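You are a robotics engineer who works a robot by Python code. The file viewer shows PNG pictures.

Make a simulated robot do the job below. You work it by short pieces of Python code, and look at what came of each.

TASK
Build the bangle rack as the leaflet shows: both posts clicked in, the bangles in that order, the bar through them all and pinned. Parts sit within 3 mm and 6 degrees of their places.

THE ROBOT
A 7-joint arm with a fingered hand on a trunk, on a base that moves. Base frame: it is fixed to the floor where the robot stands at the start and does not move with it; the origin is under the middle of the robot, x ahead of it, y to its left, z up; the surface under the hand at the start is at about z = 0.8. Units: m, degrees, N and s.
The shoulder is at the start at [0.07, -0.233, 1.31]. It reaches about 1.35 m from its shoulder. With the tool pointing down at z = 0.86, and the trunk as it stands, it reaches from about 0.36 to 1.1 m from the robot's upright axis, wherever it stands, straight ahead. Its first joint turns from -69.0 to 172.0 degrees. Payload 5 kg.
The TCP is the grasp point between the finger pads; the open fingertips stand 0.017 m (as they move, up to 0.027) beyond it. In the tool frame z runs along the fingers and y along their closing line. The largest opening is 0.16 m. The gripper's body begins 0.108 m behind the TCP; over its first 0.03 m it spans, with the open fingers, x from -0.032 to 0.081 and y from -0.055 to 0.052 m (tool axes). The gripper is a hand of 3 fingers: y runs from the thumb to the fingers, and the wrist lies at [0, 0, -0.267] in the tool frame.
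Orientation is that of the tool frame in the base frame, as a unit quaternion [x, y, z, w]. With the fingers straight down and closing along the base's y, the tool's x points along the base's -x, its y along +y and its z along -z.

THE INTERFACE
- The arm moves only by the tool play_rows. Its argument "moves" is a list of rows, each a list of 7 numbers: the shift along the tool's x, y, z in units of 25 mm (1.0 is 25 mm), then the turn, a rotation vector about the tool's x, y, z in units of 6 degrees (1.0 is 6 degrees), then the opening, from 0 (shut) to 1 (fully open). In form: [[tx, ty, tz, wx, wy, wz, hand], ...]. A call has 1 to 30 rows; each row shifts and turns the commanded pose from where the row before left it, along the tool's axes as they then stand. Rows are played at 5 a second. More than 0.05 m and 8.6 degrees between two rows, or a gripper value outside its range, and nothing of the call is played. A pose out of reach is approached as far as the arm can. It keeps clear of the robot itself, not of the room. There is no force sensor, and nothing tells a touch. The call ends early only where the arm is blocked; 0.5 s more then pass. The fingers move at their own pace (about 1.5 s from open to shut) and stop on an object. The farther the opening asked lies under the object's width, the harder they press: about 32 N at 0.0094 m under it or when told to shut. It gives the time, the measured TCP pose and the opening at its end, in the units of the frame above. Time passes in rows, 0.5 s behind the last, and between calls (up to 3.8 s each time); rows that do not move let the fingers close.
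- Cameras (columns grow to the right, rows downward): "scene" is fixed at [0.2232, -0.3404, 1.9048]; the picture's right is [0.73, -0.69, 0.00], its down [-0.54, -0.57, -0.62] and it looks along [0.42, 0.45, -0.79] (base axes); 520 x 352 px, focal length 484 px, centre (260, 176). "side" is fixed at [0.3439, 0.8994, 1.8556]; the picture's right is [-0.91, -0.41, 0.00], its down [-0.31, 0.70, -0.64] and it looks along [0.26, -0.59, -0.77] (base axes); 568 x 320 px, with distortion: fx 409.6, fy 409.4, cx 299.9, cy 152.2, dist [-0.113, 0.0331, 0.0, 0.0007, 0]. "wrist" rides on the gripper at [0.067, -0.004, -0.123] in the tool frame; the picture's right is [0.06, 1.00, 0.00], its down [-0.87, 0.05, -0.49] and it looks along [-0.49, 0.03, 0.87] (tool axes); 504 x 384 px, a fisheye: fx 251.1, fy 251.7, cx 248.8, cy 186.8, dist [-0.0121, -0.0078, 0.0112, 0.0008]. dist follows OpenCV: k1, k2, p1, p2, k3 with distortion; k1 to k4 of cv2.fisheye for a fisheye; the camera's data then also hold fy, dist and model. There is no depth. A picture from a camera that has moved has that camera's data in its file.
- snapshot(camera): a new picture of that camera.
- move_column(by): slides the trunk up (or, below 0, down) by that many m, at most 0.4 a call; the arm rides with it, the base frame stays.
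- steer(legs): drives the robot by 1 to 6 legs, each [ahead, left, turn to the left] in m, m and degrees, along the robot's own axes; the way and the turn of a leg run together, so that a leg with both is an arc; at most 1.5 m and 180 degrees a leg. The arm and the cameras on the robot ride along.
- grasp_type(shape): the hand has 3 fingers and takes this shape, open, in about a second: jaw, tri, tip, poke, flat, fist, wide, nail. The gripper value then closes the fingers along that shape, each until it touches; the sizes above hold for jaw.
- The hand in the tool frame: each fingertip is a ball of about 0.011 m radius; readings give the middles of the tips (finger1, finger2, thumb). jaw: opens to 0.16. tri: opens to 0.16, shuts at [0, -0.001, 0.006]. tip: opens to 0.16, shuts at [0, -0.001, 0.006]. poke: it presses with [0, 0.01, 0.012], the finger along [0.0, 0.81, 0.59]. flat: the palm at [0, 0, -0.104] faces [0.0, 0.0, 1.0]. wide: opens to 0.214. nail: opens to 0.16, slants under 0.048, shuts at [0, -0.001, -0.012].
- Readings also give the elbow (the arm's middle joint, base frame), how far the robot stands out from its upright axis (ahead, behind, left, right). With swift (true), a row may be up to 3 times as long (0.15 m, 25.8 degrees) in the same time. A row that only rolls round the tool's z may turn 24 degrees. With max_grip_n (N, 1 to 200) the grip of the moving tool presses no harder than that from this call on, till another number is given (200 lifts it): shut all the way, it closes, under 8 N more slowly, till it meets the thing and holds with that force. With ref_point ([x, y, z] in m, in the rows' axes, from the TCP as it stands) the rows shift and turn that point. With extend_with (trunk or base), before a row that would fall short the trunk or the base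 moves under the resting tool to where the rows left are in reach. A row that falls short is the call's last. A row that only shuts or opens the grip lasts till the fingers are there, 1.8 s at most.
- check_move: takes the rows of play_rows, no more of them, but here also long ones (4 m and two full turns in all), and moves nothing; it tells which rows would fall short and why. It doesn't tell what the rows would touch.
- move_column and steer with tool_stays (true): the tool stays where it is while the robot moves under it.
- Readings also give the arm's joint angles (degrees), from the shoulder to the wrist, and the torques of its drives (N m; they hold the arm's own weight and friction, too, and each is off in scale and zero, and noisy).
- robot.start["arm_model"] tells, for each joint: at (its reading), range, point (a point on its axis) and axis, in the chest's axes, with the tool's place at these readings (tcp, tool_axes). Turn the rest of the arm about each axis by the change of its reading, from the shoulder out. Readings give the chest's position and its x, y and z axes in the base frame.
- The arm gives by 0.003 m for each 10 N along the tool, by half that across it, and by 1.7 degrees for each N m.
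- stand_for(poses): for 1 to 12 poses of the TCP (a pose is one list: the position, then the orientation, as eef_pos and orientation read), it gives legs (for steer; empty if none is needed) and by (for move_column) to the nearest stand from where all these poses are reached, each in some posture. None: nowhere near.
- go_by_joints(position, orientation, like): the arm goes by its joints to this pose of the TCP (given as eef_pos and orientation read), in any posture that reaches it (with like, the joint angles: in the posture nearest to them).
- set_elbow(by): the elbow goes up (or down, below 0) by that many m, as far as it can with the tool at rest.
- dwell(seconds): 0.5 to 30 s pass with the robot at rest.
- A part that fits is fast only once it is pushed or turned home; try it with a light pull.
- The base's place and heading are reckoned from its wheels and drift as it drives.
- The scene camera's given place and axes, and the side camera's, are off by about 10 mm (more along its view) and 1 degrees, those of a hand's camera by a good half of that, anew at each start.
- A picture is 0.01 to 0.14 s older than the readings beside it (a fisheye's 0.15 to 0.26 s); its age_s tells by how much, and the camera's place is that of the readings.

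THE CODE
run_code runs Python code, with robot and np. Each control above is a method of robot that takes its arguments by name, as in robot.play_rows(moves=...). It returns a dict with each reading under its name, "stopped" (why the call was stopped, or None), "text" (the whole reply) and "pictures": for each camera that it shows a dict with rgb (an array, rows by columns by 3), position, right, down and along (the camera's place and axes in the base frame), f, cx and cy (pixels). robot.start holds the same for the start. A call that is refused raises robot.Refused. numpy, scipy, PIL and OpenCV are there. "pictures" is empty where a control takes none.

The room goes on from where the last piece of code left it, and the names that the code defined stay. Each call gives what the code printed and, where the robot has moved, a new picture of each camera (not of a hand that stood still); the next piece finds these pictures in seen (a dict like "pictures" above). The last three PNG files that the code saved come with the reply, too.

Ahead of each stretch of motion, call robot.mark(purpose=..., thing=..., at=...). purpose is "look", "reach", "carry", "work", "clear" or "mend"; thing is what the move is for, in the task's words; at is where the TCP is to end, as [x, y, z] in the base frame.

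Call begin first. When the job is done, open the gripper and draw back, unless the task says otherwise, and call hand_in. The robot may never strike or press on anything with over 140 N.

Request:
begin()

```text
The code runs in /workdir/runs/start0.
time: 0.0
eef_pos: [0.7935, 0.01, 1.0491]
orientation: [-0.001, 1.0, 0.0, -0.001]
gripper_width: 0.1598
shape: jaw
fingertips: [[0.0149, 0.0894, 0.007], [-0.0138, 0.0902, 0.0078], [0.0006, -0.0919, 0.0051]]
joint angles: [105.6, 17.9, -101.1, 92.2, -83.3, 14.4, 73.7]
joint torques: [57.39, 1.63, 11.85, 0.71, -0.11, -0.51, -0.05]
elbow: [0.5987, -0.3717, 1.4511]
trunk travel left (down, up): [-0.7, 0.24]
robot x, y, heading: [0.0011, 0.0018, -0.4]
stands out: [0.847, 0.28, 0.28, 0.458]
chest position: [0.0073, -0.002, 1.3095]
chest axes: [[1.0, 0.0, -0.0052], [0.0, 1.0, 0.0024], [0.0052, -0.0024, 1.0]]
at 0 s; pictures: scene, wrist, side
```

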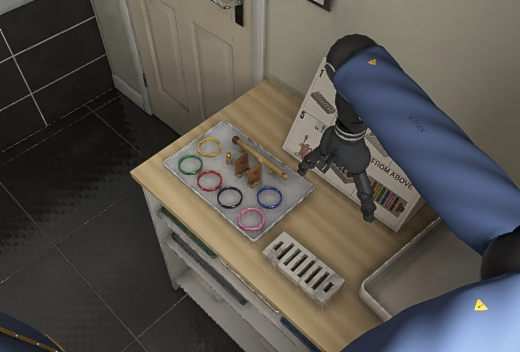

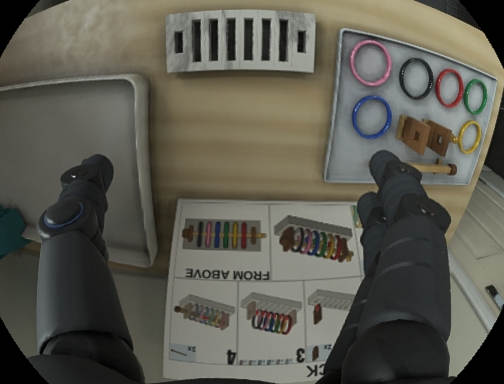

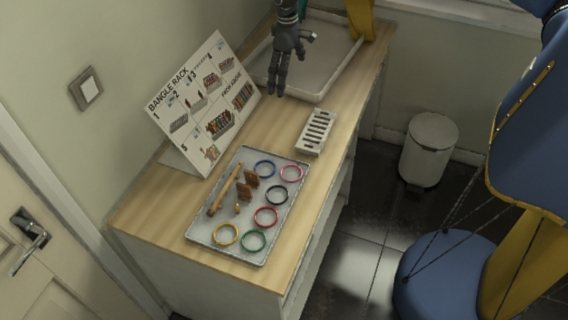

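```python
import cv2, numpy as np, json
from PIL import Image
S=robot.start
print({k:v for k,v in S.items() if k not in('pictures','text')})
for k,p in S['pictures'].items():
    print(k,{a:b for a,b in p.items() if a!='rgb'})
def crop(p,x0,y0,x1,y1,s,name,rot=False):
    im=p['rgb'] if isinstance(p,dict) else p
    c=cv2.resize(np.ascontiguousarray(im[y0:y1,x0:x1]),None,fx=s,fy=s,interpolation=cv2.INTER_CUBIC)
    if rot: c=c[::-1,::-1]
    Image.fromarray(np.ascontiguousarray(c)).save(name)
P=S['pictures']
crop(P['wrist'],150,190,380,384,5,'a.png',True)
crop(P['wrist'],310,10,504,200,6,'b.png')
crop(P['side'],130,20,350,280,5,'c.png')
```

```text
{'stopped': None, 'time': 0.0, 'eef_pos': [0.7935, 0.01, 1.0491], 'orientation': [-0.001, 1.0, 0.0, -0.001], 'gripper_width': 0.1598, 'shape': 'jaw', 'fingertips': [[0.0149, 0.0894, 0.007], [-0.0138, 0.0902, 0.0078], [0.0006, -0.0919, 0.0051]], 'joint angles': [105.6, 17.9, -101.1, 92.2, -83.3, 14.4, 73.7], 'joint torques': [57.39, 1.63, 11.85, 0.71, -0.11, -0.51, -0.05], 'elbow': [0.5987, -0.3717, 1.4511], 'trunk travel left (down, up)': [-0.7, 0.24], 'robot x, y, heading': [0.0011, 0.0018, -0.4], 'stands out': [0.847, 0.28, 0.28, 0.458], 'chest position': [0.0073, -0.002, 1.3095], 'chest axes': [[1.0, 0.0, -0.0052], [0.0, 1.0, 0.0024], [0.0052, -0.0024, 1.0]], 'arm_model': {'at': [105.62, 17.92, -101.1, 92.16, -83.29, 14.35, 73.67], 'range': [[-66.0, 170.0], [-23.0, 147.0], [-147.0, 147.0], [2.0, 144.0], [-84.0, 84.0], [-115.0, 115.0], [-172.0, 172.0]], 'point': [[0.0631, -0.1422, 0.0012], [0.0631, -0.2301, 0.0014], [0.2173, -0.2818, 0.0455], [0.5899, -0.3673, 0.1445], [0.7557, 0.023, 0.1057], [0.779, 0.016, 0.0147], [0.7795, 0.0158, -0.0403]], 'axis': [[0.0, -1.0, 0.0024], [0.2744, -0.0023, -0.9616], [0.915, -0.307, 0.2618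], [-0.2123, 0.1855, 0.9594], [0.9273, -0.2717, 0.2577], [0.2815, 0.9596, -0.0014], [0.0093, -0.0042, -0.9999]], 'slides': [False, False, False, False, False, False, False], 'tcp': [0.7815, 0.0149, -0.252], 'tool_axes': [[-1.0, 0.0003, -0.0093], [0.0003, 1.0, -0.0042], [0.0093, -0.0042, -0.9999]]}}
scene {'position': array([ 0.2232, -0.3404,  1.9048]), 'right': array([ 0.7286, -0.685 ,  0.    ]), 'down': array([-0.5385, -0.5728, -0.618 ]), 'along': array([ 0.4233,  0.4502, -0.7862]), 'f': 483.6, 'cx': 260.0, 'cy': 176.0, 'age_s': 0.015}
wrist {'position': array([0.7258, 0.0051, 1.1726]), 'right': array([-6.140e-02,  9.981e-01, -1.000e-04]), 'down': array([0.8693, 0.0535, 0.4913]), 'along': array([ 0.4903,  0.03  , -0.871 ]), 'f': 251.1, 'cx': 248.8, 'cy': 186.8, 'fy': 251.7, 'dist': array([-0.0121, -0.0078,  0.0112,  0.0008]), 'model': 'fisheye', 'age_s': 0.218}
side {'position': array([0.3439, 0.8994, 1.8556]), 'right': array([-0.9118, -0.4107,  0.    ]), 'down': array([-0.3143,  0.6976, -0.6438]), 'along': array([ 0.2644, -0.587 , -0.7652]), 'f': 409.6, 'cx': 299.9, 'cy': 152.2, 'fy': 409.4, 'dist': array([-0.113 ,  0.0331,  0.    ,  0.0007,  0.    ]), 'model': 'radial', 'age_s': 0.03}
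at 0 s; pictures: a.png, b.png, c.png
```

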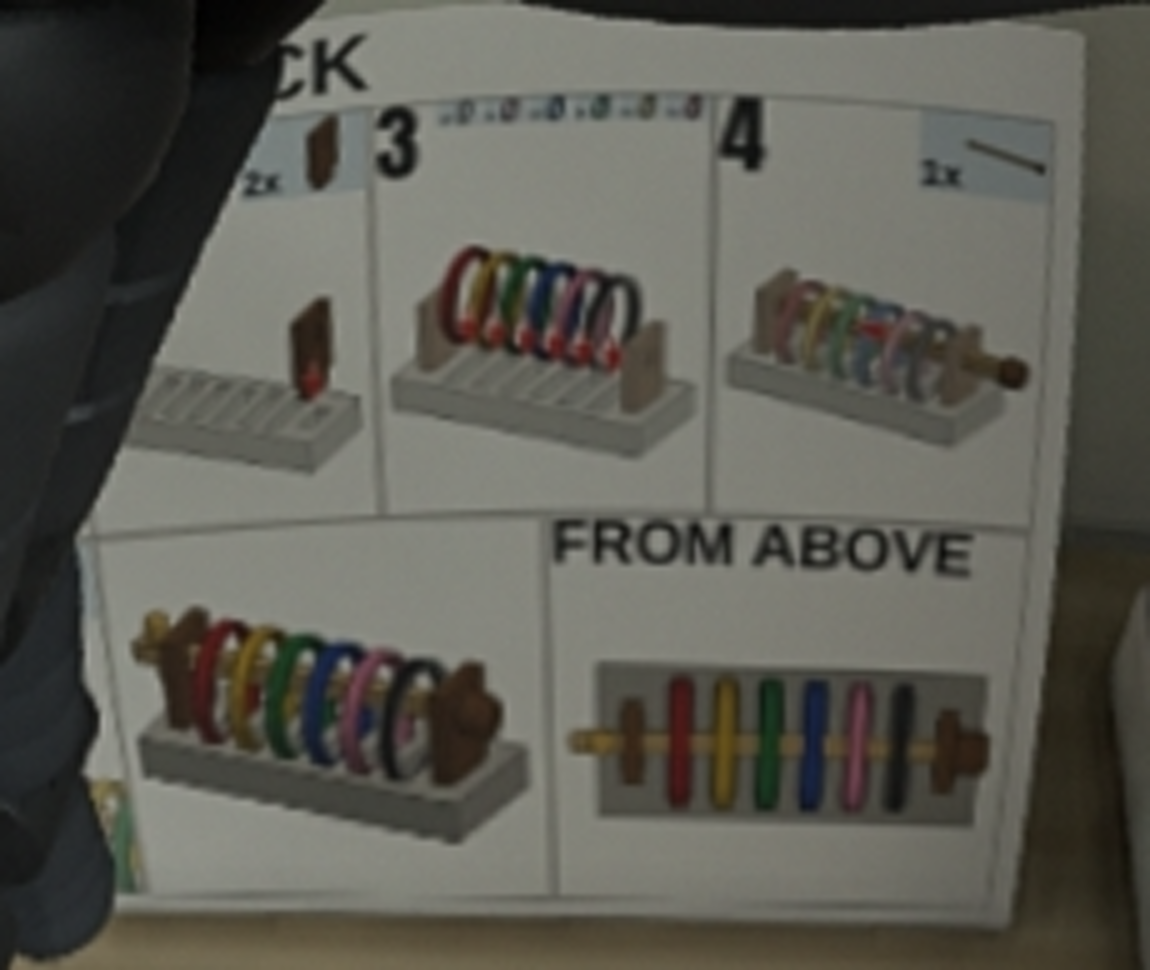

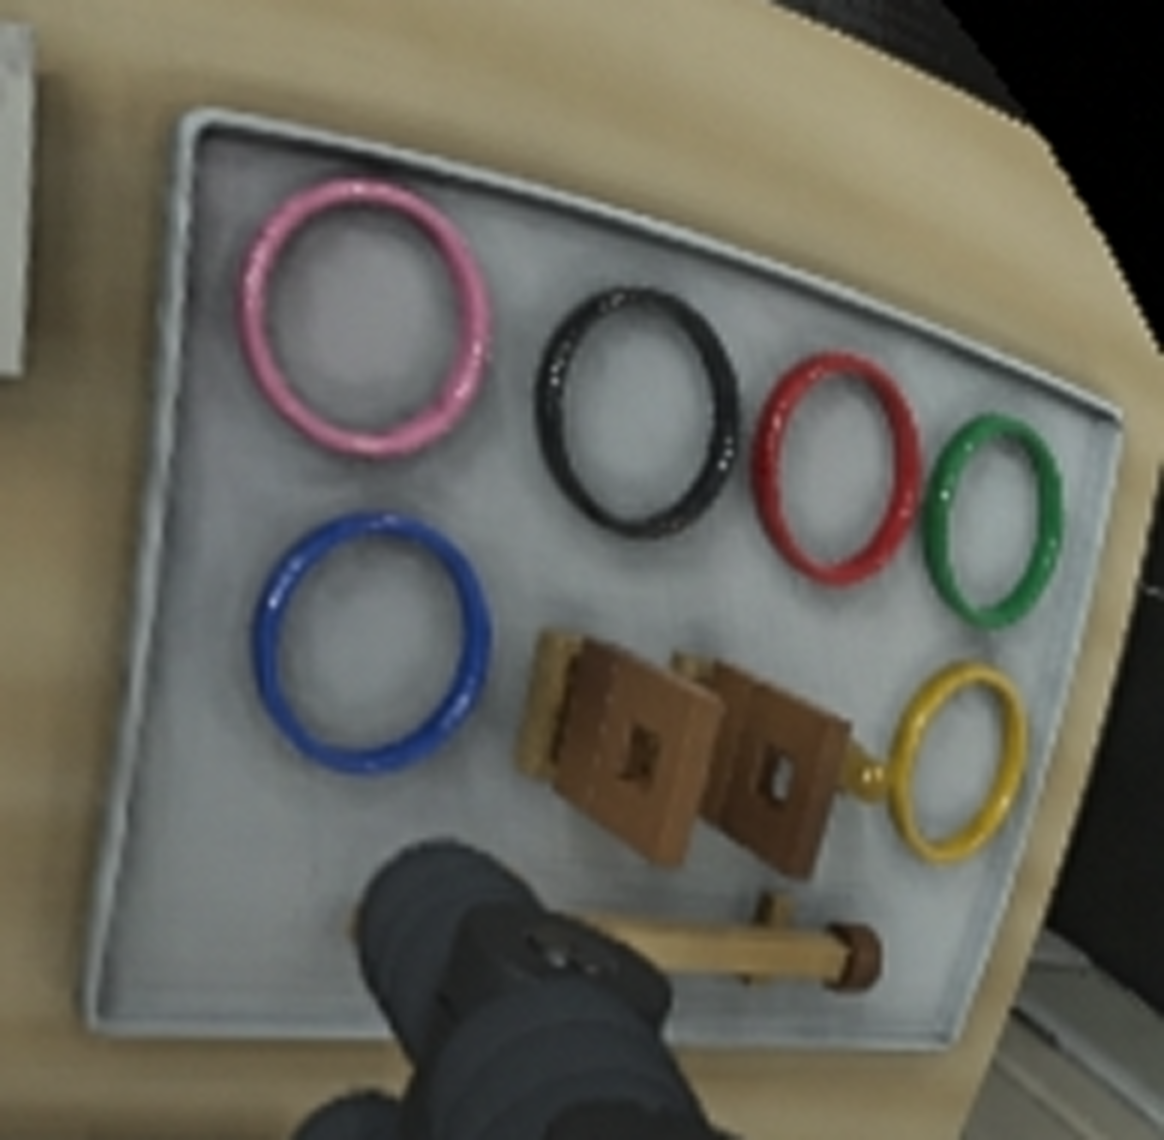

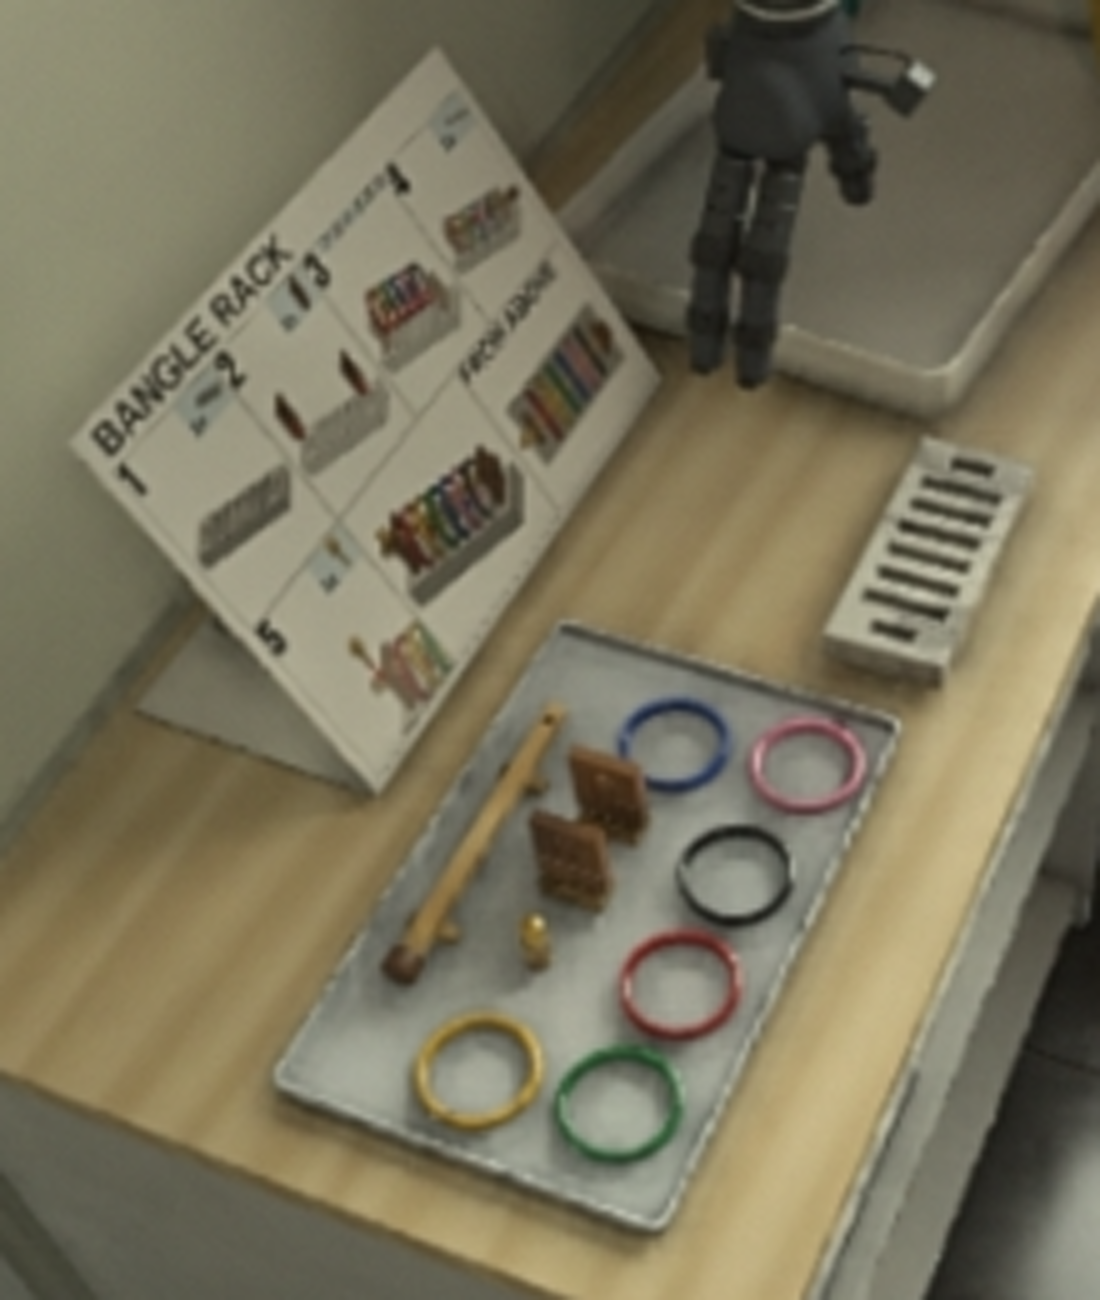

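```python
def snap(cam,n=6):
    ims=[];p=None
    for i in range(n):
        r=robot.snapshot(camera=cam); p=r['pictures'][cam]; ims.append(p['rgb'].astype(np.float32))
    p=dict(p); p['rgb']=np.clip(np.mean(ims,0)+.5,0,255).astype(np.uint8); p['ims']=ims
    return p,r
W0,r=snap('wrist'); print(r['text'])
print(np.std(W0['ims'],0).mean())
SC0,r=snap('scene'); SD0,r=snap('side'); print(r['text'])
crop(SC0,150,105,360,315,6,'a.png')
crop(W0,155,0,330,90,7,'b.png')
crop(SD0,175,100,345,275,7,'c.png')
```

```text
taken
1.5964444
taken
at 0 s; pictures: a.png, b.png, c.png
```

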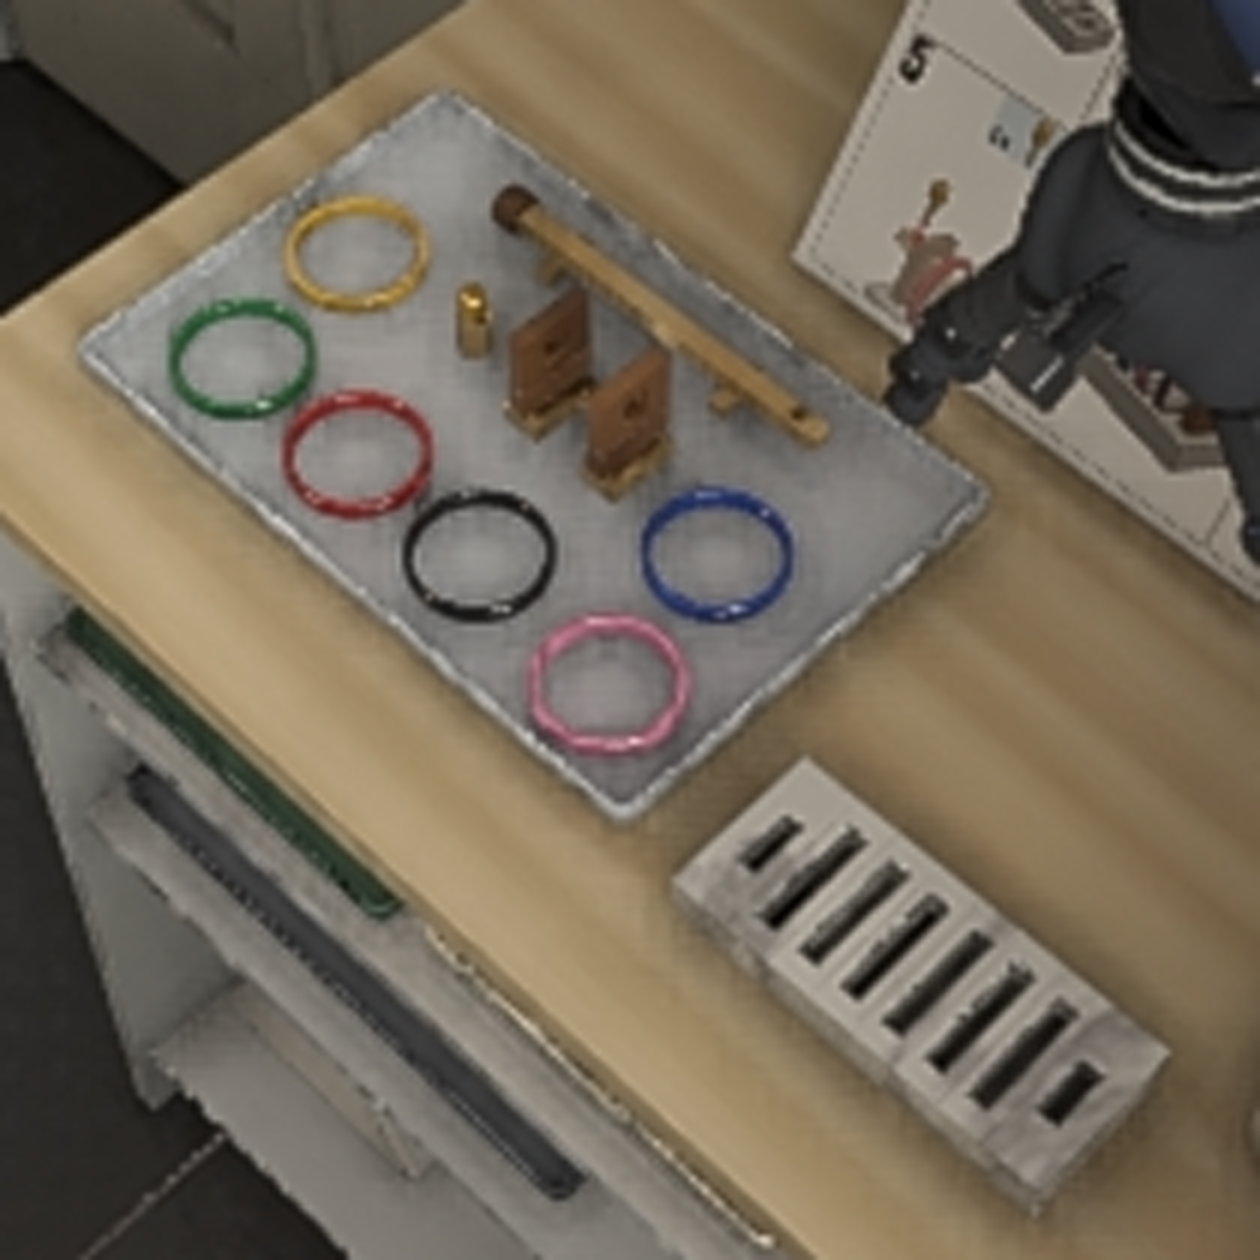

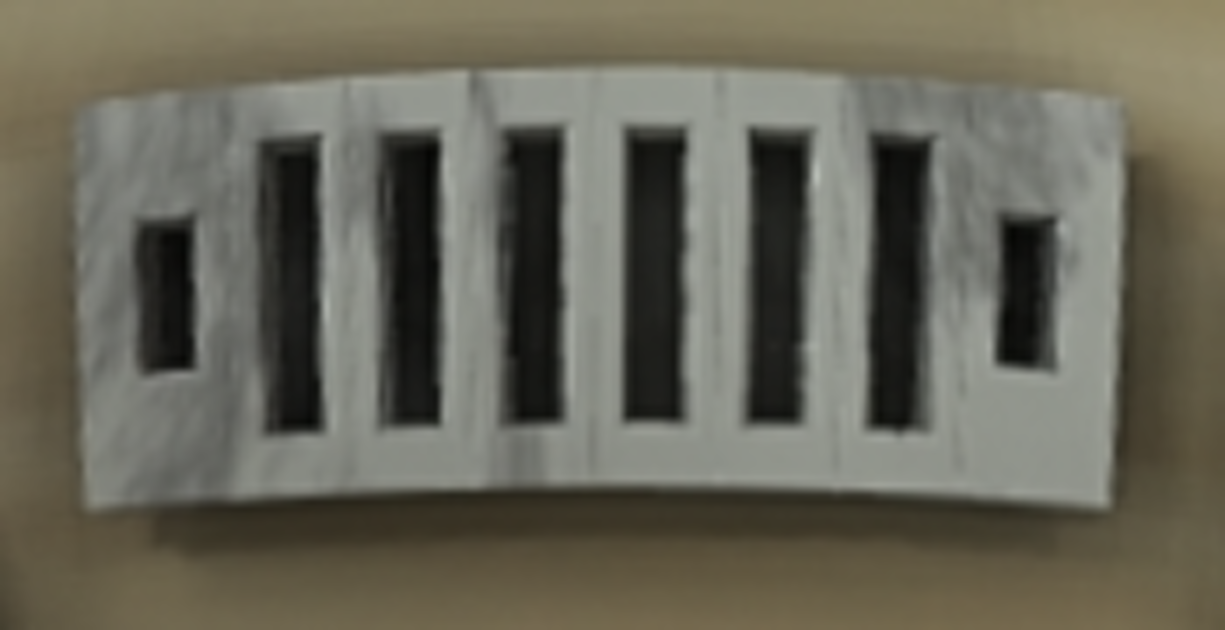

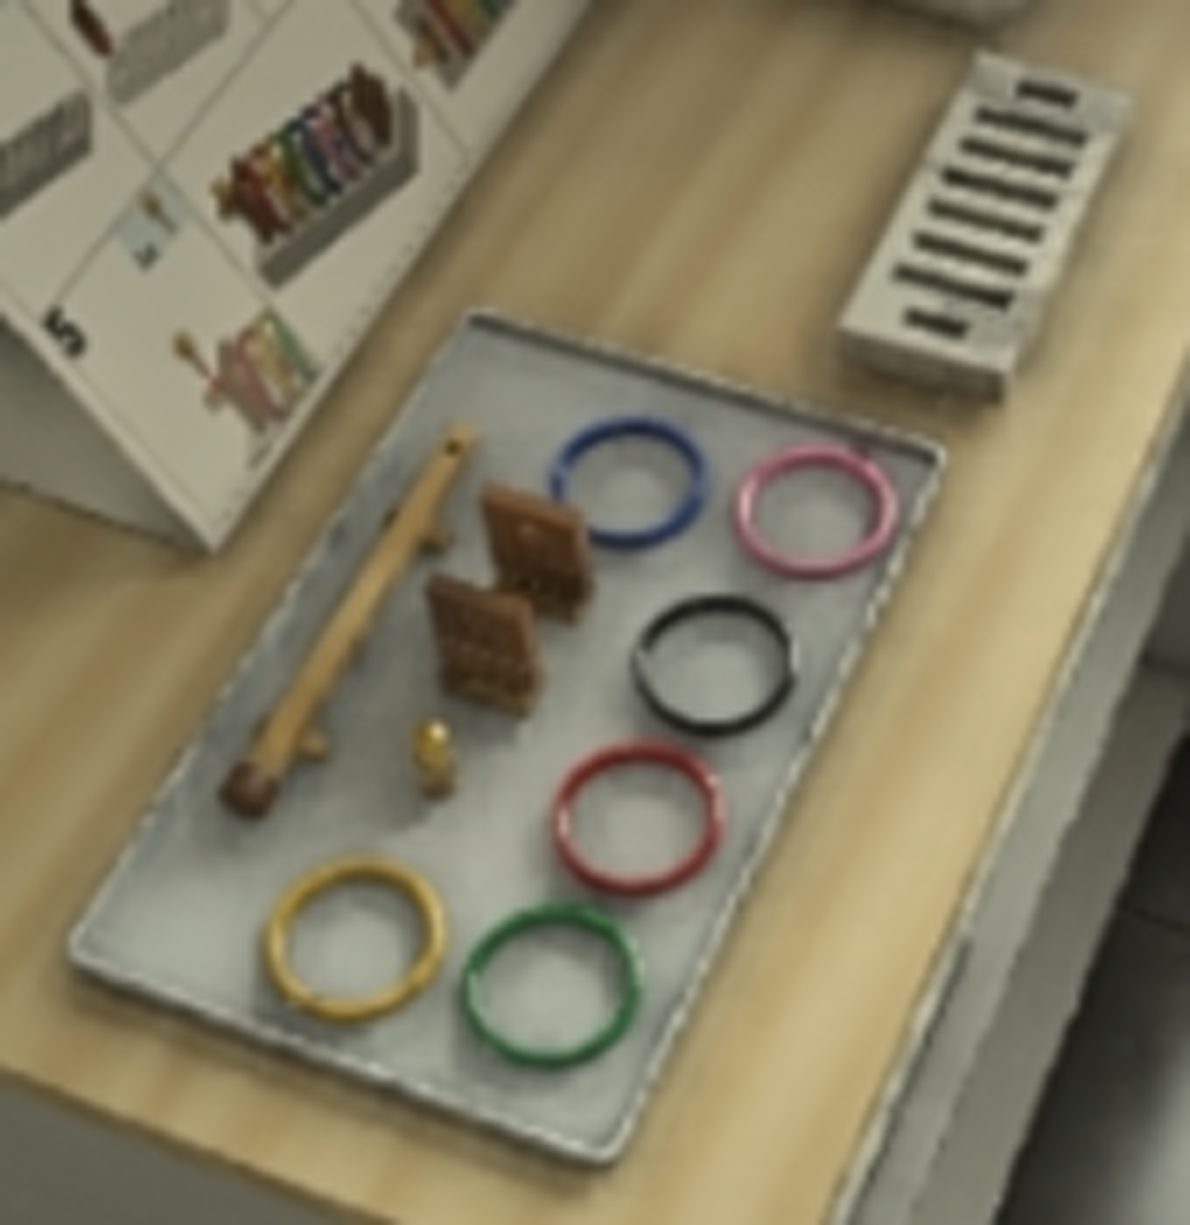

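```python
from scipy.spatial.transform import Rotation as Rot
from scipy.optimize import least_squares
np.set_printoptions(precision=4,suppress=True,linewidth=160)
def camR(p):
    R=np.array([p['right'],p['down'],p['along']],float).T
    u,s,vt=np.linalg.svd(R); return u@vt
def projc(p,Xc):
    Xc=np.atleast_2d(Xc); fx=p['f']; fy=p.get('fy',fx); m=p.get('model')
    if m=='fisheye':
        r=np.hypot(Xc[:,0],Xc[:,1])+1e-12; th=np.arctan2(r,Xc[:,2]); k=p['dist']
        td=th*(1+k[0]*th**2+k[1]*th**4+k[2]*th**6+k[3]*th**8)
        x=Xc[:,0]/r*td; y=Xc[:,1]/r*td
    else:
        x=Xc[:,0]/Xc[:,2]; y=Xc[:,1]/Xc[:,2]
        if m=='radial':
            k1,k2,p1,p2,k3=p['dist']; r2=x*x+y*y; g=1+k1*r2+k2*r2**2+k3*r2**3
            x,y=x*g+2*p1*x*y+p2*(r2+2*x*x), y*g+p1*(r2+2*y*y)+2*p2*x*y
    return np.c_[fx*x+p['cx']-.5,fy*y+p['cy']-.5]
def proj(p,X):
    return projc(p,(np.atleast_2d(X)-p['position'])@camR(p))
def rayc(p,uv):
    uv=np.atleast_2d(np.array(uv,float))+.5; fx=p['f']; fy=p.get('fy',fx); m=p.get('model')
    x=(uv[:,0]-p['cx'])/fx; y=(uv[:,1]-p['cy'])/fy
    if m=='fisheye':
        td=np.hypot(x,y)+1e-12; th=td.copy(); k=p['dist']
        for i in range(30): th=td/(1+k[0]*th**2+k[1]*th**4+k[2]*th**6+k[3]*th**8)
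        d=np.c_[x/td*np.sin(th),y/td*np.sin(th),np.cos(th)]
    else:
        if m=='radial':
            n=cv2.undistortPoints(np.c_[x,y].reshape(-1,1,2),np.eye(3),np.array(p['dist'])).reshape(-1,2); x,y=n.T
        d=np.c_[x,y,np.ones_like(x)]; d/=np.linalg.norm(d,axis=1)[:,None]
    return d
def ray(p,uv): return rayc(p,uv)@camR(p).T
def onz(p,uv,z):
    d=ray(p,uv); return p['position']+d*((z-p['position'][2])/d[:,2])[:,None]
def tri(obs):
    A=np.zeros((3,3));b=np.zeros(3)
    for p,uv in obs:
        d=ray(p,uv)[0]; w=1/np.linalg.norm(p['position']-[.75,.1,.82])**2*p['f']**2; M=(np.eye(3)-np.outer(d,d))*w; A+=M;b+=M@p['position']
    X=np.linalg.solve(A,b); return X,[proj(p,X)[0]-uv for p,uv in obs]
def cp(x0,y0,s): return lambda X,Y: np.array([x0+(X+.5)/s-.5,y0+(Y+.5)/s-.5])
sc=cp(150,105,6); wb=cp(155,0,7); sd=cp(175,100,7); wt=cp(310,10,6)
F={'bNR':(sc(1035,1185),wb(75,103),sd(1132,95)),'bFR':(sc(1170,1050),wb(87,511),sd(980,52)),
'bFL':(sc(806,757),wb(1112,508),sd(838,330)),'bNL':(sc(673,880),wb(1127,98),sd(1003,372)),
'hR':(sc(1073,1092),wb(166,295),sd(1046,95)),'hL':(sc(772,842),wb(1028,292),sd(937,323)),
'pink':(sc(609,684),wt(365,317),sd(815,511)),'blue':(sc(717,554),wt(371,643),sd(630,484)),'black':(sc(480,555),wt(637,412),sd(714,665)),
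'red':(sc(358,455),wt(837,468),sd(638,819)),'green':(sc(243,358),wt(993,521),sd(551,985)),'yellow':(sc(357,254),wt(958,762),sd(355,938)),
'pin':(sc(472,300),wt(870,778),sd(432,738)),'knob':(sc(513,207),wt(855,957),sd(248,787)),
'tNR':(sc(622,818),wt(190,115),sd(943,450)),'tFR':(sc(990,492),wt(88,1028),sd(470,312)),'tFL':(sc(445,90),wt(955,1048),sd(70,955)),'tNL':(sc(80,348),wt(1122,408),sd(610,1162))}
for k,v in F.items():
    X,e=tri(list(zip((SC0,W0,SD0),v))); print(k,X,np.round(e,1).tolist())
```

```text
bNR [ 0.6596 -0.1085  0.8251] [[5.0, 0.7], [1.9, -2.3], [-1.6, -0.2]]
bFR [ 0.744  -0.1045  0.8256] [[4.6, -0.6], [1.3, -2.8], [-2.1, -0.2]]
bFL [0.734  0.0975 0.8194] [[3.1, 0.0], [0.8, -2.1], [-2.8, 0.5]]
bNL [0.6487 0.0925 0.8203] [[3.1, 0.3], [0.7, -1.7], [-2.2, 1.4]]
hR [ 0.7008 -0.0898  0.8231] [[4.2, -0.0], [1.2, -2.3], [-2.0, 0.2]]
hL [0.6922 0.0762 0.8204] [[3.3, 0.4], [0.9, -2.1], [-2.9, 0.8]]
pink [0.7028 0.1912 0.8042] [[3.0, 0.3], [0.7, -1.8], [-2.9, 0.9]]
blue [0.7892 0.2094 0.8042] [[3.2, 0.2], [1.0, -1.9], [-3.0, 0.1]]
black [0.7078 0.2855 0.8023] [[2.9, 0.5], [0.8, -1.5], [-3.0, 1.0]]
red [0.7034 0.37   0.8031] [[2.6, 0.4], [0.6, -1.5], [-3.5, 0.9]]
green [0.7    0.4547 0.8028] [[2.5, 0.7], [0.6, -1.3], [-3.6, 0.9]]
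yellow [0.7842 0.4684 0.8042] [[2.5, 0.5], [0.7, -1.3], [-3.5, 0.3]]
pin [0.7909 0.3852 0.8362] [[2.6, -0.0], [0.6, -1.7], [-3.6, 0.0]]
knob [0.8565 0.4292 0.8181] [[2.8, 0.1], [0.7, -1.4], [-3.0, -0.1]]
tNR [0.6608 0.1367 0.8047] [[3.2, -0.1], [0.6, -1.8], [-2.4, 1.6]]
tFR [0.9069 0.1459 0.8108] [[3.2, -0.7], [1.1, -2.2], [-2.2, -1.2]]
tFL [0.8901 0.5239 0.8088] [[2.3, 0.1], [0.6, -1.5], [-4.2, -1.1]]
tNL [0.6422 0.5138 0.8057] [[1.7, 0.8], [0.5, -1.0], [-3.8, 0.6]]
at 0 s; pictures: none, as the robot has not moved
```

```python
CAL={'scene':np.zeros(6),'side':np.zeros(6),'wrist':np.zeros(6)}
def kind(p): return {'fisheye':'wrist','radial':'side'}.get(p.get('model'),'scene')
def cal(p,c=None):
    if c is None: c=CAL[kind(p)]
    R=camR(p); q=dict(p); q['position']=p['position']+R@c[:3]; R2=R@Rot.from_rotvec(c[3:]).as_matrix()
    q['right'],q['down'],q['along']=R2.T; return q
OBS=[] # (name, pic, uv, sigma)
for k,v in F.items():
    for p,uv in zip((SC0,W0,SD0),v): OBS.append((k,p,uv,0.4))
PT={k:tri(list(zip((SC0,W0,SD0),v)))[0] for k,v in F.items()}
LEVEL=[['bNR','bFR','bFL','bNL','hR','hL'],['pink','blue','black','red','green','yellow'],['tNR','tFR','tFL','tNL']]
def BA(verbose=True):
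    names=sorted(PT); x0=np.r_[CAL['scene'],CAL['side'],CAL['wrist'],np.concatenate([PT[n] for n in names])]
    def f(x):
        C={'scene':x[:6],'side':x[6:12],'wrist':x[12:18]}; Pn=dict(zip(names,x[18:].reshape(-1,3))); r=[];cc={}
        for n,p,uv,s in OBS:
            if id(p) not in cc: cc[id(p)]=cal(p,C[kind(p)])
            r+=list((proj(cc[id(p)],Pn[n])[0]-uv)/s)
        for k in('scene','side'): r+=list(C[k][:3]/[.007,.007,.012])+list(C[k][3:]/np.radians(.7))
        r+=list(C['wrist'][:3]/[.004,.004,.006])+list(C['wrist'][3:]/np.radians(.4))
        for g in LEVEL:
            z=np.array([Pn[n][2] for n in g]); r+=list((z-z.mean())/.0004)
        return np.array(r)
    s=least_squares(f,x0,x_scale=.01); x=s.x
    CAL.update(scene=x[:6],side=x[6:12],wrist=x[12:18]); PT.update(zip(names,x[18:].reshape(-1,3)))
    if verbose:
        print('rms',np.sqrt(np.mean(s.fun**2)))
        for k in CAL: print(k,CAL[k][:3]*1000,np.degrees(CAL[k][3:]))
        for n in names: print(n,PT[n])
BA()
def ortho(p,z,x0,x1,y0,y1,res=.0003,name=None,grid=.01):
    # top view: up = +x, left = +y
    xs=np.arange(x1,x0,-res); ys=np.arange(y1,y0,-res); Y,X=np.meshgrid(ys,xs)
    uv=proj(cal(p),np.c_[X.ravel(),Y.ravel(),np.full(X.size,z)]).astype(np.float32)
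    im=cv2.remap(p['rgb'],uv[:,0].reshape(X.shape),uv[:,1].reshape(X.shape),cv2.INTER_CUBIC)
    if grid:
        im=im.copy()
        for x in np.arange(np.ceil(x0/grid)*grid,x1,grid):
            for y in np.arange(np.ceil(y0/grid)*grid,y1,grid):
                cv2.circle(im,(int(round((y1-y)/res)),int(round((x1-x)/res))),1,(0,255,255),-1)
            cv2.putText(im,'%d'%round(x*1000),(0,int((x1-x)/res)+4),0,.4,(255,255,0),1)
        for y in np.arange(np.ceil(y0/grid)*grid,y1,grid):
            cv2.putText(im,'%d'%round(y*1000),(int((y1-y)/res)-12,10),0,.4,(255,255,0),1)
    if name: Image.fromarray(im).save(name)
    return im
ortho(W0,PT['hL'][2],.63,.76,-.13,.12,.0002,'a.png')
ortho(W0,PT['pink'][2],.63,.92,.12,.54,.00033,'b.png');
```

```text
rms 0.5119042971931828
scene [ 2.7322 -4.4736 -1.7718] [-0.0724  0.2618 -0.4492]
side [-0.8477 -2.0081 -0.9416] [-0.0241 -0.3818  0.5407]
wrist [ 0.2548 -2.3095  1.0981] [0.0646 0.3737 0.244 ]
bFL [0.7349 0.0973 0.8262]
bFR [ 0.7455 -0.1026  0.8263]
bNL [0.6511 0.0924 0.8263]
bNR [ 0.6617 -0.1061  0.8265]
black [0.7091 0.2836 0.8083]
blue [0.7899 0.209  0.8083]
green [0.7013 0.4523 0.8083]
hL [0.6939 0.0764 0.8263]
hR [ 0.7025 -0.0873  0.8263]
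knob [0.8574 0.4287 0.8216]
pin [0.7917 0.384  0.84  ]
pink [0.7044 0.1906 0.8085]
red [0.7047 0.3679 0.8083]
tFL [0.8909 0.5239 0.811 ]
tFR [0.9087 0.1473 0.8108]
tNL [0.6441 0.5113 0.8107]
tNR [0.6629 0.1361 0.8108]
yellow [0.7853 0.467  0.8084]
at 0 s; pictures: a.png, b.png
```

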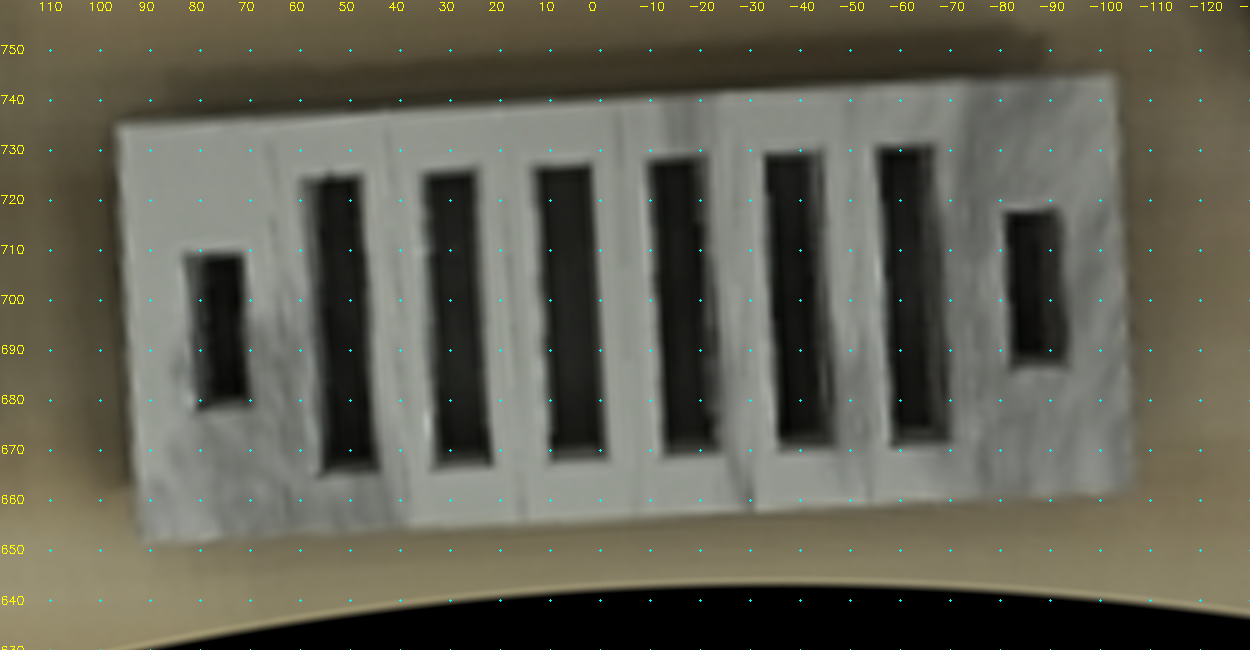

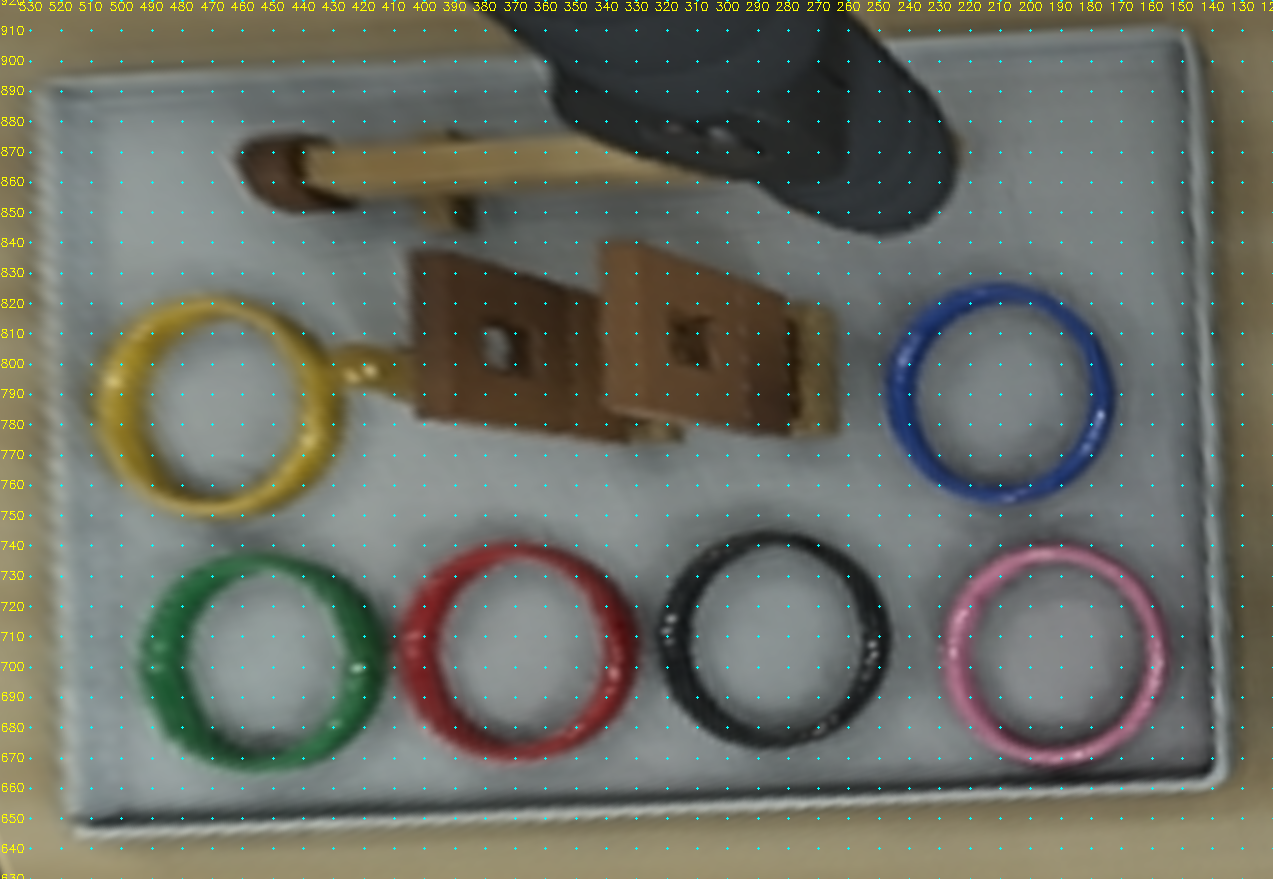

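```python
AM=S['arm_model']; q0=np.array(AM['at']); AX=np.array(AM['axis']); AX/=np.linalg.norm(AX,axis=1)[:,None]; PTS=np.array(AM['point']); RNG=np.array(AM['range'])
def orth(R): u,s,vt=np.linalg.svd(R); return u@vt
TR0=orth(np.array(AM['tool_axes']).T); TP0=np.array(AM['tcp'])
CH=np.array(S['chest position']); CR=orth(np.array(S['chest axes']).T)
def fk(q,ch=None,full=False):
    ch=CH if ch is None else ch
    R=np.eye(3); t=np.zeros(3); J=[]
    for i in range(7):
        J.append(ch+CR@(R@PTS[i]+t))
        Ri=Rot.from_rotvec(AX[i]*np.radians(q[i]-q0[i])).as_matrix(); t=t+R@(PTS[i]-Ri@PTS[i]); R=R@Ri
    p=ch+CR@(R@TP0+t); Rt=CR@R@TR0
    return (p,Rt,np.array(J)) if full else (p,Rt)
print(fk(q0))
def ik(p,R,qs,ch=None,w=.0005):
    mid=RNG.mean(1); half=(RNG[:,1]-RNG[:,0])/2
    def f(q):
        a,b=fk(q,ch); return np.r_[(a-p)*100,Rot.from_matrix(b@R.T).as_rotvec()*30,w*(q-qs),.05*((q-mid)/half)**4]
    s=least_squares(f,np.clip(qs,RNG[:,0]+.1,RNG[:,1]-.1),bounds=(RNG[:,0],RNG[:,1]))
    a,b=fk(s.x,ch); return s.x,np.linalg.norm(a-p),np.degrees(Rot.from_matrix(b@R.T).magnitude())
RD=np.diag([-1.,1,-1])
def ori(yaw,tilt=0):
    # tilt>0: camera on the low side (wrist leans to the camera's side)
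    return Rot.from_euler('z',yaw,degrees=True).as_matrix()@RD@Rot.from_euler('y',-tilt,degrees=True).as_matrix()
print(ori(0,45))
tests={'post1':([.797,.283,.86],ori(3)),'post2':([.795,.335,.86],ori(3)),'bar-90':([.857,.42,.82],ori(-87)),'bar+90':([.857,.42,.82],ori(93)),
'pin':([.792,.384,.845],ori(3)),'yel45':([.785,.467,.815],ori(45,45)),'grn45':([.70,.452,.815],ori(45,45)),'grn-45':([.70,.452,.815],ori(-45,45)),'pink45':([.704,.19,.815],ori(45,45)),'pink-45':([.704,.19,.815],ori(-45,45)),
'placeR':([.698,0,.85],ori(-87,-45)),'placeL':([.698,0,.85],ori(93,-45)),'barin-90':([.70,-.2,.85],ori(-87)),'barin+90':([.70,-.2,.85],ori(93))}
for dy in (0,.25):
  print('base shift',dy)
  for k,(p,R) in tests.items():
    q,e,a=ik(np.array(p),R,q0,CH+[0,dy,0]); print(k,np.round(q),round(e*1000,1),round(a,1),fk(q,CH+[0,dy,0],True)[2][3])
```

```text
(array([0.7875, 0.0135, 1.0535]), array([[-1.    ,  0.0003,  0.0041],
       [ 0.0003,  1.    , -0.0018],
       [-0.0041, -0.0018, -1.    ]]))
[[-0.7071  0.      0.7071]
 [ 0.      1.      0.    ]
 [-0.7071  0.     -0.7071]]
base shift 0
post1 [  96.  -12. -115.   64.  -69.   17.   75.] 0.0 0.0 [ 0.611  -0.0817  1.3541]
post2 [  95.  -18. -115.   56.  -70.   19.   74.] 0.0 0.0 [ 0.5935 -0.0266  1.3417]
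bar-90 [ 82. -23. -94.  35. -77.  -4. 144.] 29.3 6.6 [0.5669 0.022  1.2343]
bar+90 [ 82. -23. -94.  35. -77.  -4. -36.] 29.3 6.6 [0.5669 0.022  1.2343]
pin [ 84. -23. -95.  40. -84.  -2.  60.] 0.8 0.2 [0.5691 0.022  1.2506]
yel45 [  80.   -7. -107.   80.  -34.  -34.   28.] 0.0 0.0 [ 0.6138 -0.1297  1.2051]
grn45 [  80.   -5. -107.   91.  -37.  -42.   34.] 0.0 0.0 [ 0.6151 -0.1426  1.2002]
grn-45 [  83.  -23. -106.   69.  -84.  -31.  133.] 68.7 24.0 [0.5682 0.0207 1.2389]
pink45 [  78.   23. -107.  113.  -30.  -44.   20.] 0.0 0.0 [ 0.5877 -0.4179  1.1887]
pink-45 [  99.  -23. -129.   86.  -84.   -9.  154.] 12.5 4.7 [0.5735 0.0144 1.3642]
placeR [ 65.  45. -79. 106. -51.   8. 143.] 0.0 0.0 [ 0.4598 -0.5994  1.1361]
placeL [ 106.  -20. -142.   86.  -82.   23.   -3.] 0.0 0.0 [ 0.5792 -0.0191  1.4222]
barin-90 [  98.   39. -114.  110.  -70.   -1.  156.] 0.0 0.0 [ 0.5258 -0.5593  1.3587]
barin+90 [ 101.   38. -120.  110.  -66.    1.  -23.] 0.0 0.0 [ 0.5291 -0.5498  1.384 ]
base shift 0.25
post1 [  99.   13. -116.   88.  -66.   10.   73.] 0.0 0.0 [ 0.6212 -0.0721  1.383 ]
post2 [  99.    8. -116.   85.  -66.   11.   75.] 0.0 0.0 [ 0.6271 -0.0253  1.3808]
bar-90 [  90.   -2. -109.   63.  -73.    9.  153.] 0.0 0.0 [0.63   0.077  1.2981]
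bar+90 [  95.   -4. -120.   65.  -64.   17.  -21.] 0.0 0.0 [0.627  0.094  1.3445]
pin [  97.    3. -115.   81.  -66.   11.   76.] 0.0 0.0 [0.6306 0.0203 1.3648]
yel45 [  80.   19. -107.  103.  -28.  -36.   19.] 0.0 0.0 [ 0.603  -0.1321  1.2068]
grn45 [  78.   22. -107.  113.  -30.  -45.   21.] 0.0 0.0 [ 0.5926 -0.1546  1.1901]
grn-45 [  99.  -23. -128.   86.  -84.   -9.  154.] 15.1 5.7 [0.5735 0.2648 1.3622]
pink45 [  71.   52. -101.  122.  -23.  -32.   -2.] 0.0 0.0 [ 0.4238 -0.4014  1.1831]
pink-45 [ 104.  -10. -140.  108.  -79.  -17.  163.] 0.0 0.0 [0.6112 0.1352 1.4132]
placeR [ 72.  63. -88. 102. -51.  26. 128.] 0.0 0.0 [ 0.3453 -0.4649  1.2196]
placeL [ 108.    2. -146.  103.  -78.    7.   -3.] 0.0 0.0 [0.6145 0.019  1.4543]
barin-90 [ 100.   60. -117.  104.  -71.    0.  131.] 0.0 0.0 [ 0.3825 -0.449   1.3471]
barin+90 [ 102.   59. -120.  105.  -69.    1.  -49.] 0.0 0.0 [ 0.3855 -0.4458  1.36  ]
at 0 s; pictures: none, as the robot has not moved
```

```python
crop(SD0,230,0,410,130,7,'a.png')
crop(SC0,330,190,520,352,6,'b.png')
crop(W0,0,50,180,300,5,'c.png')
def quat(R): return Rot.from_matrix(R).as_quat()
poses=[list(np.r_[p,quat(R)]) for k,(p,R) in tests.items() if k in('post1','bar-90','pin','yel45','grn45','pink45','placeR','barin+90')]
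print(robot.stand_for(poses=poses)['text'])
```

```text
legs: [[0.15, 0.15, 0.0]]
by: 0.0
at 0 s; pictures: scene, wrist, side, a.png, b.png, c.png
```

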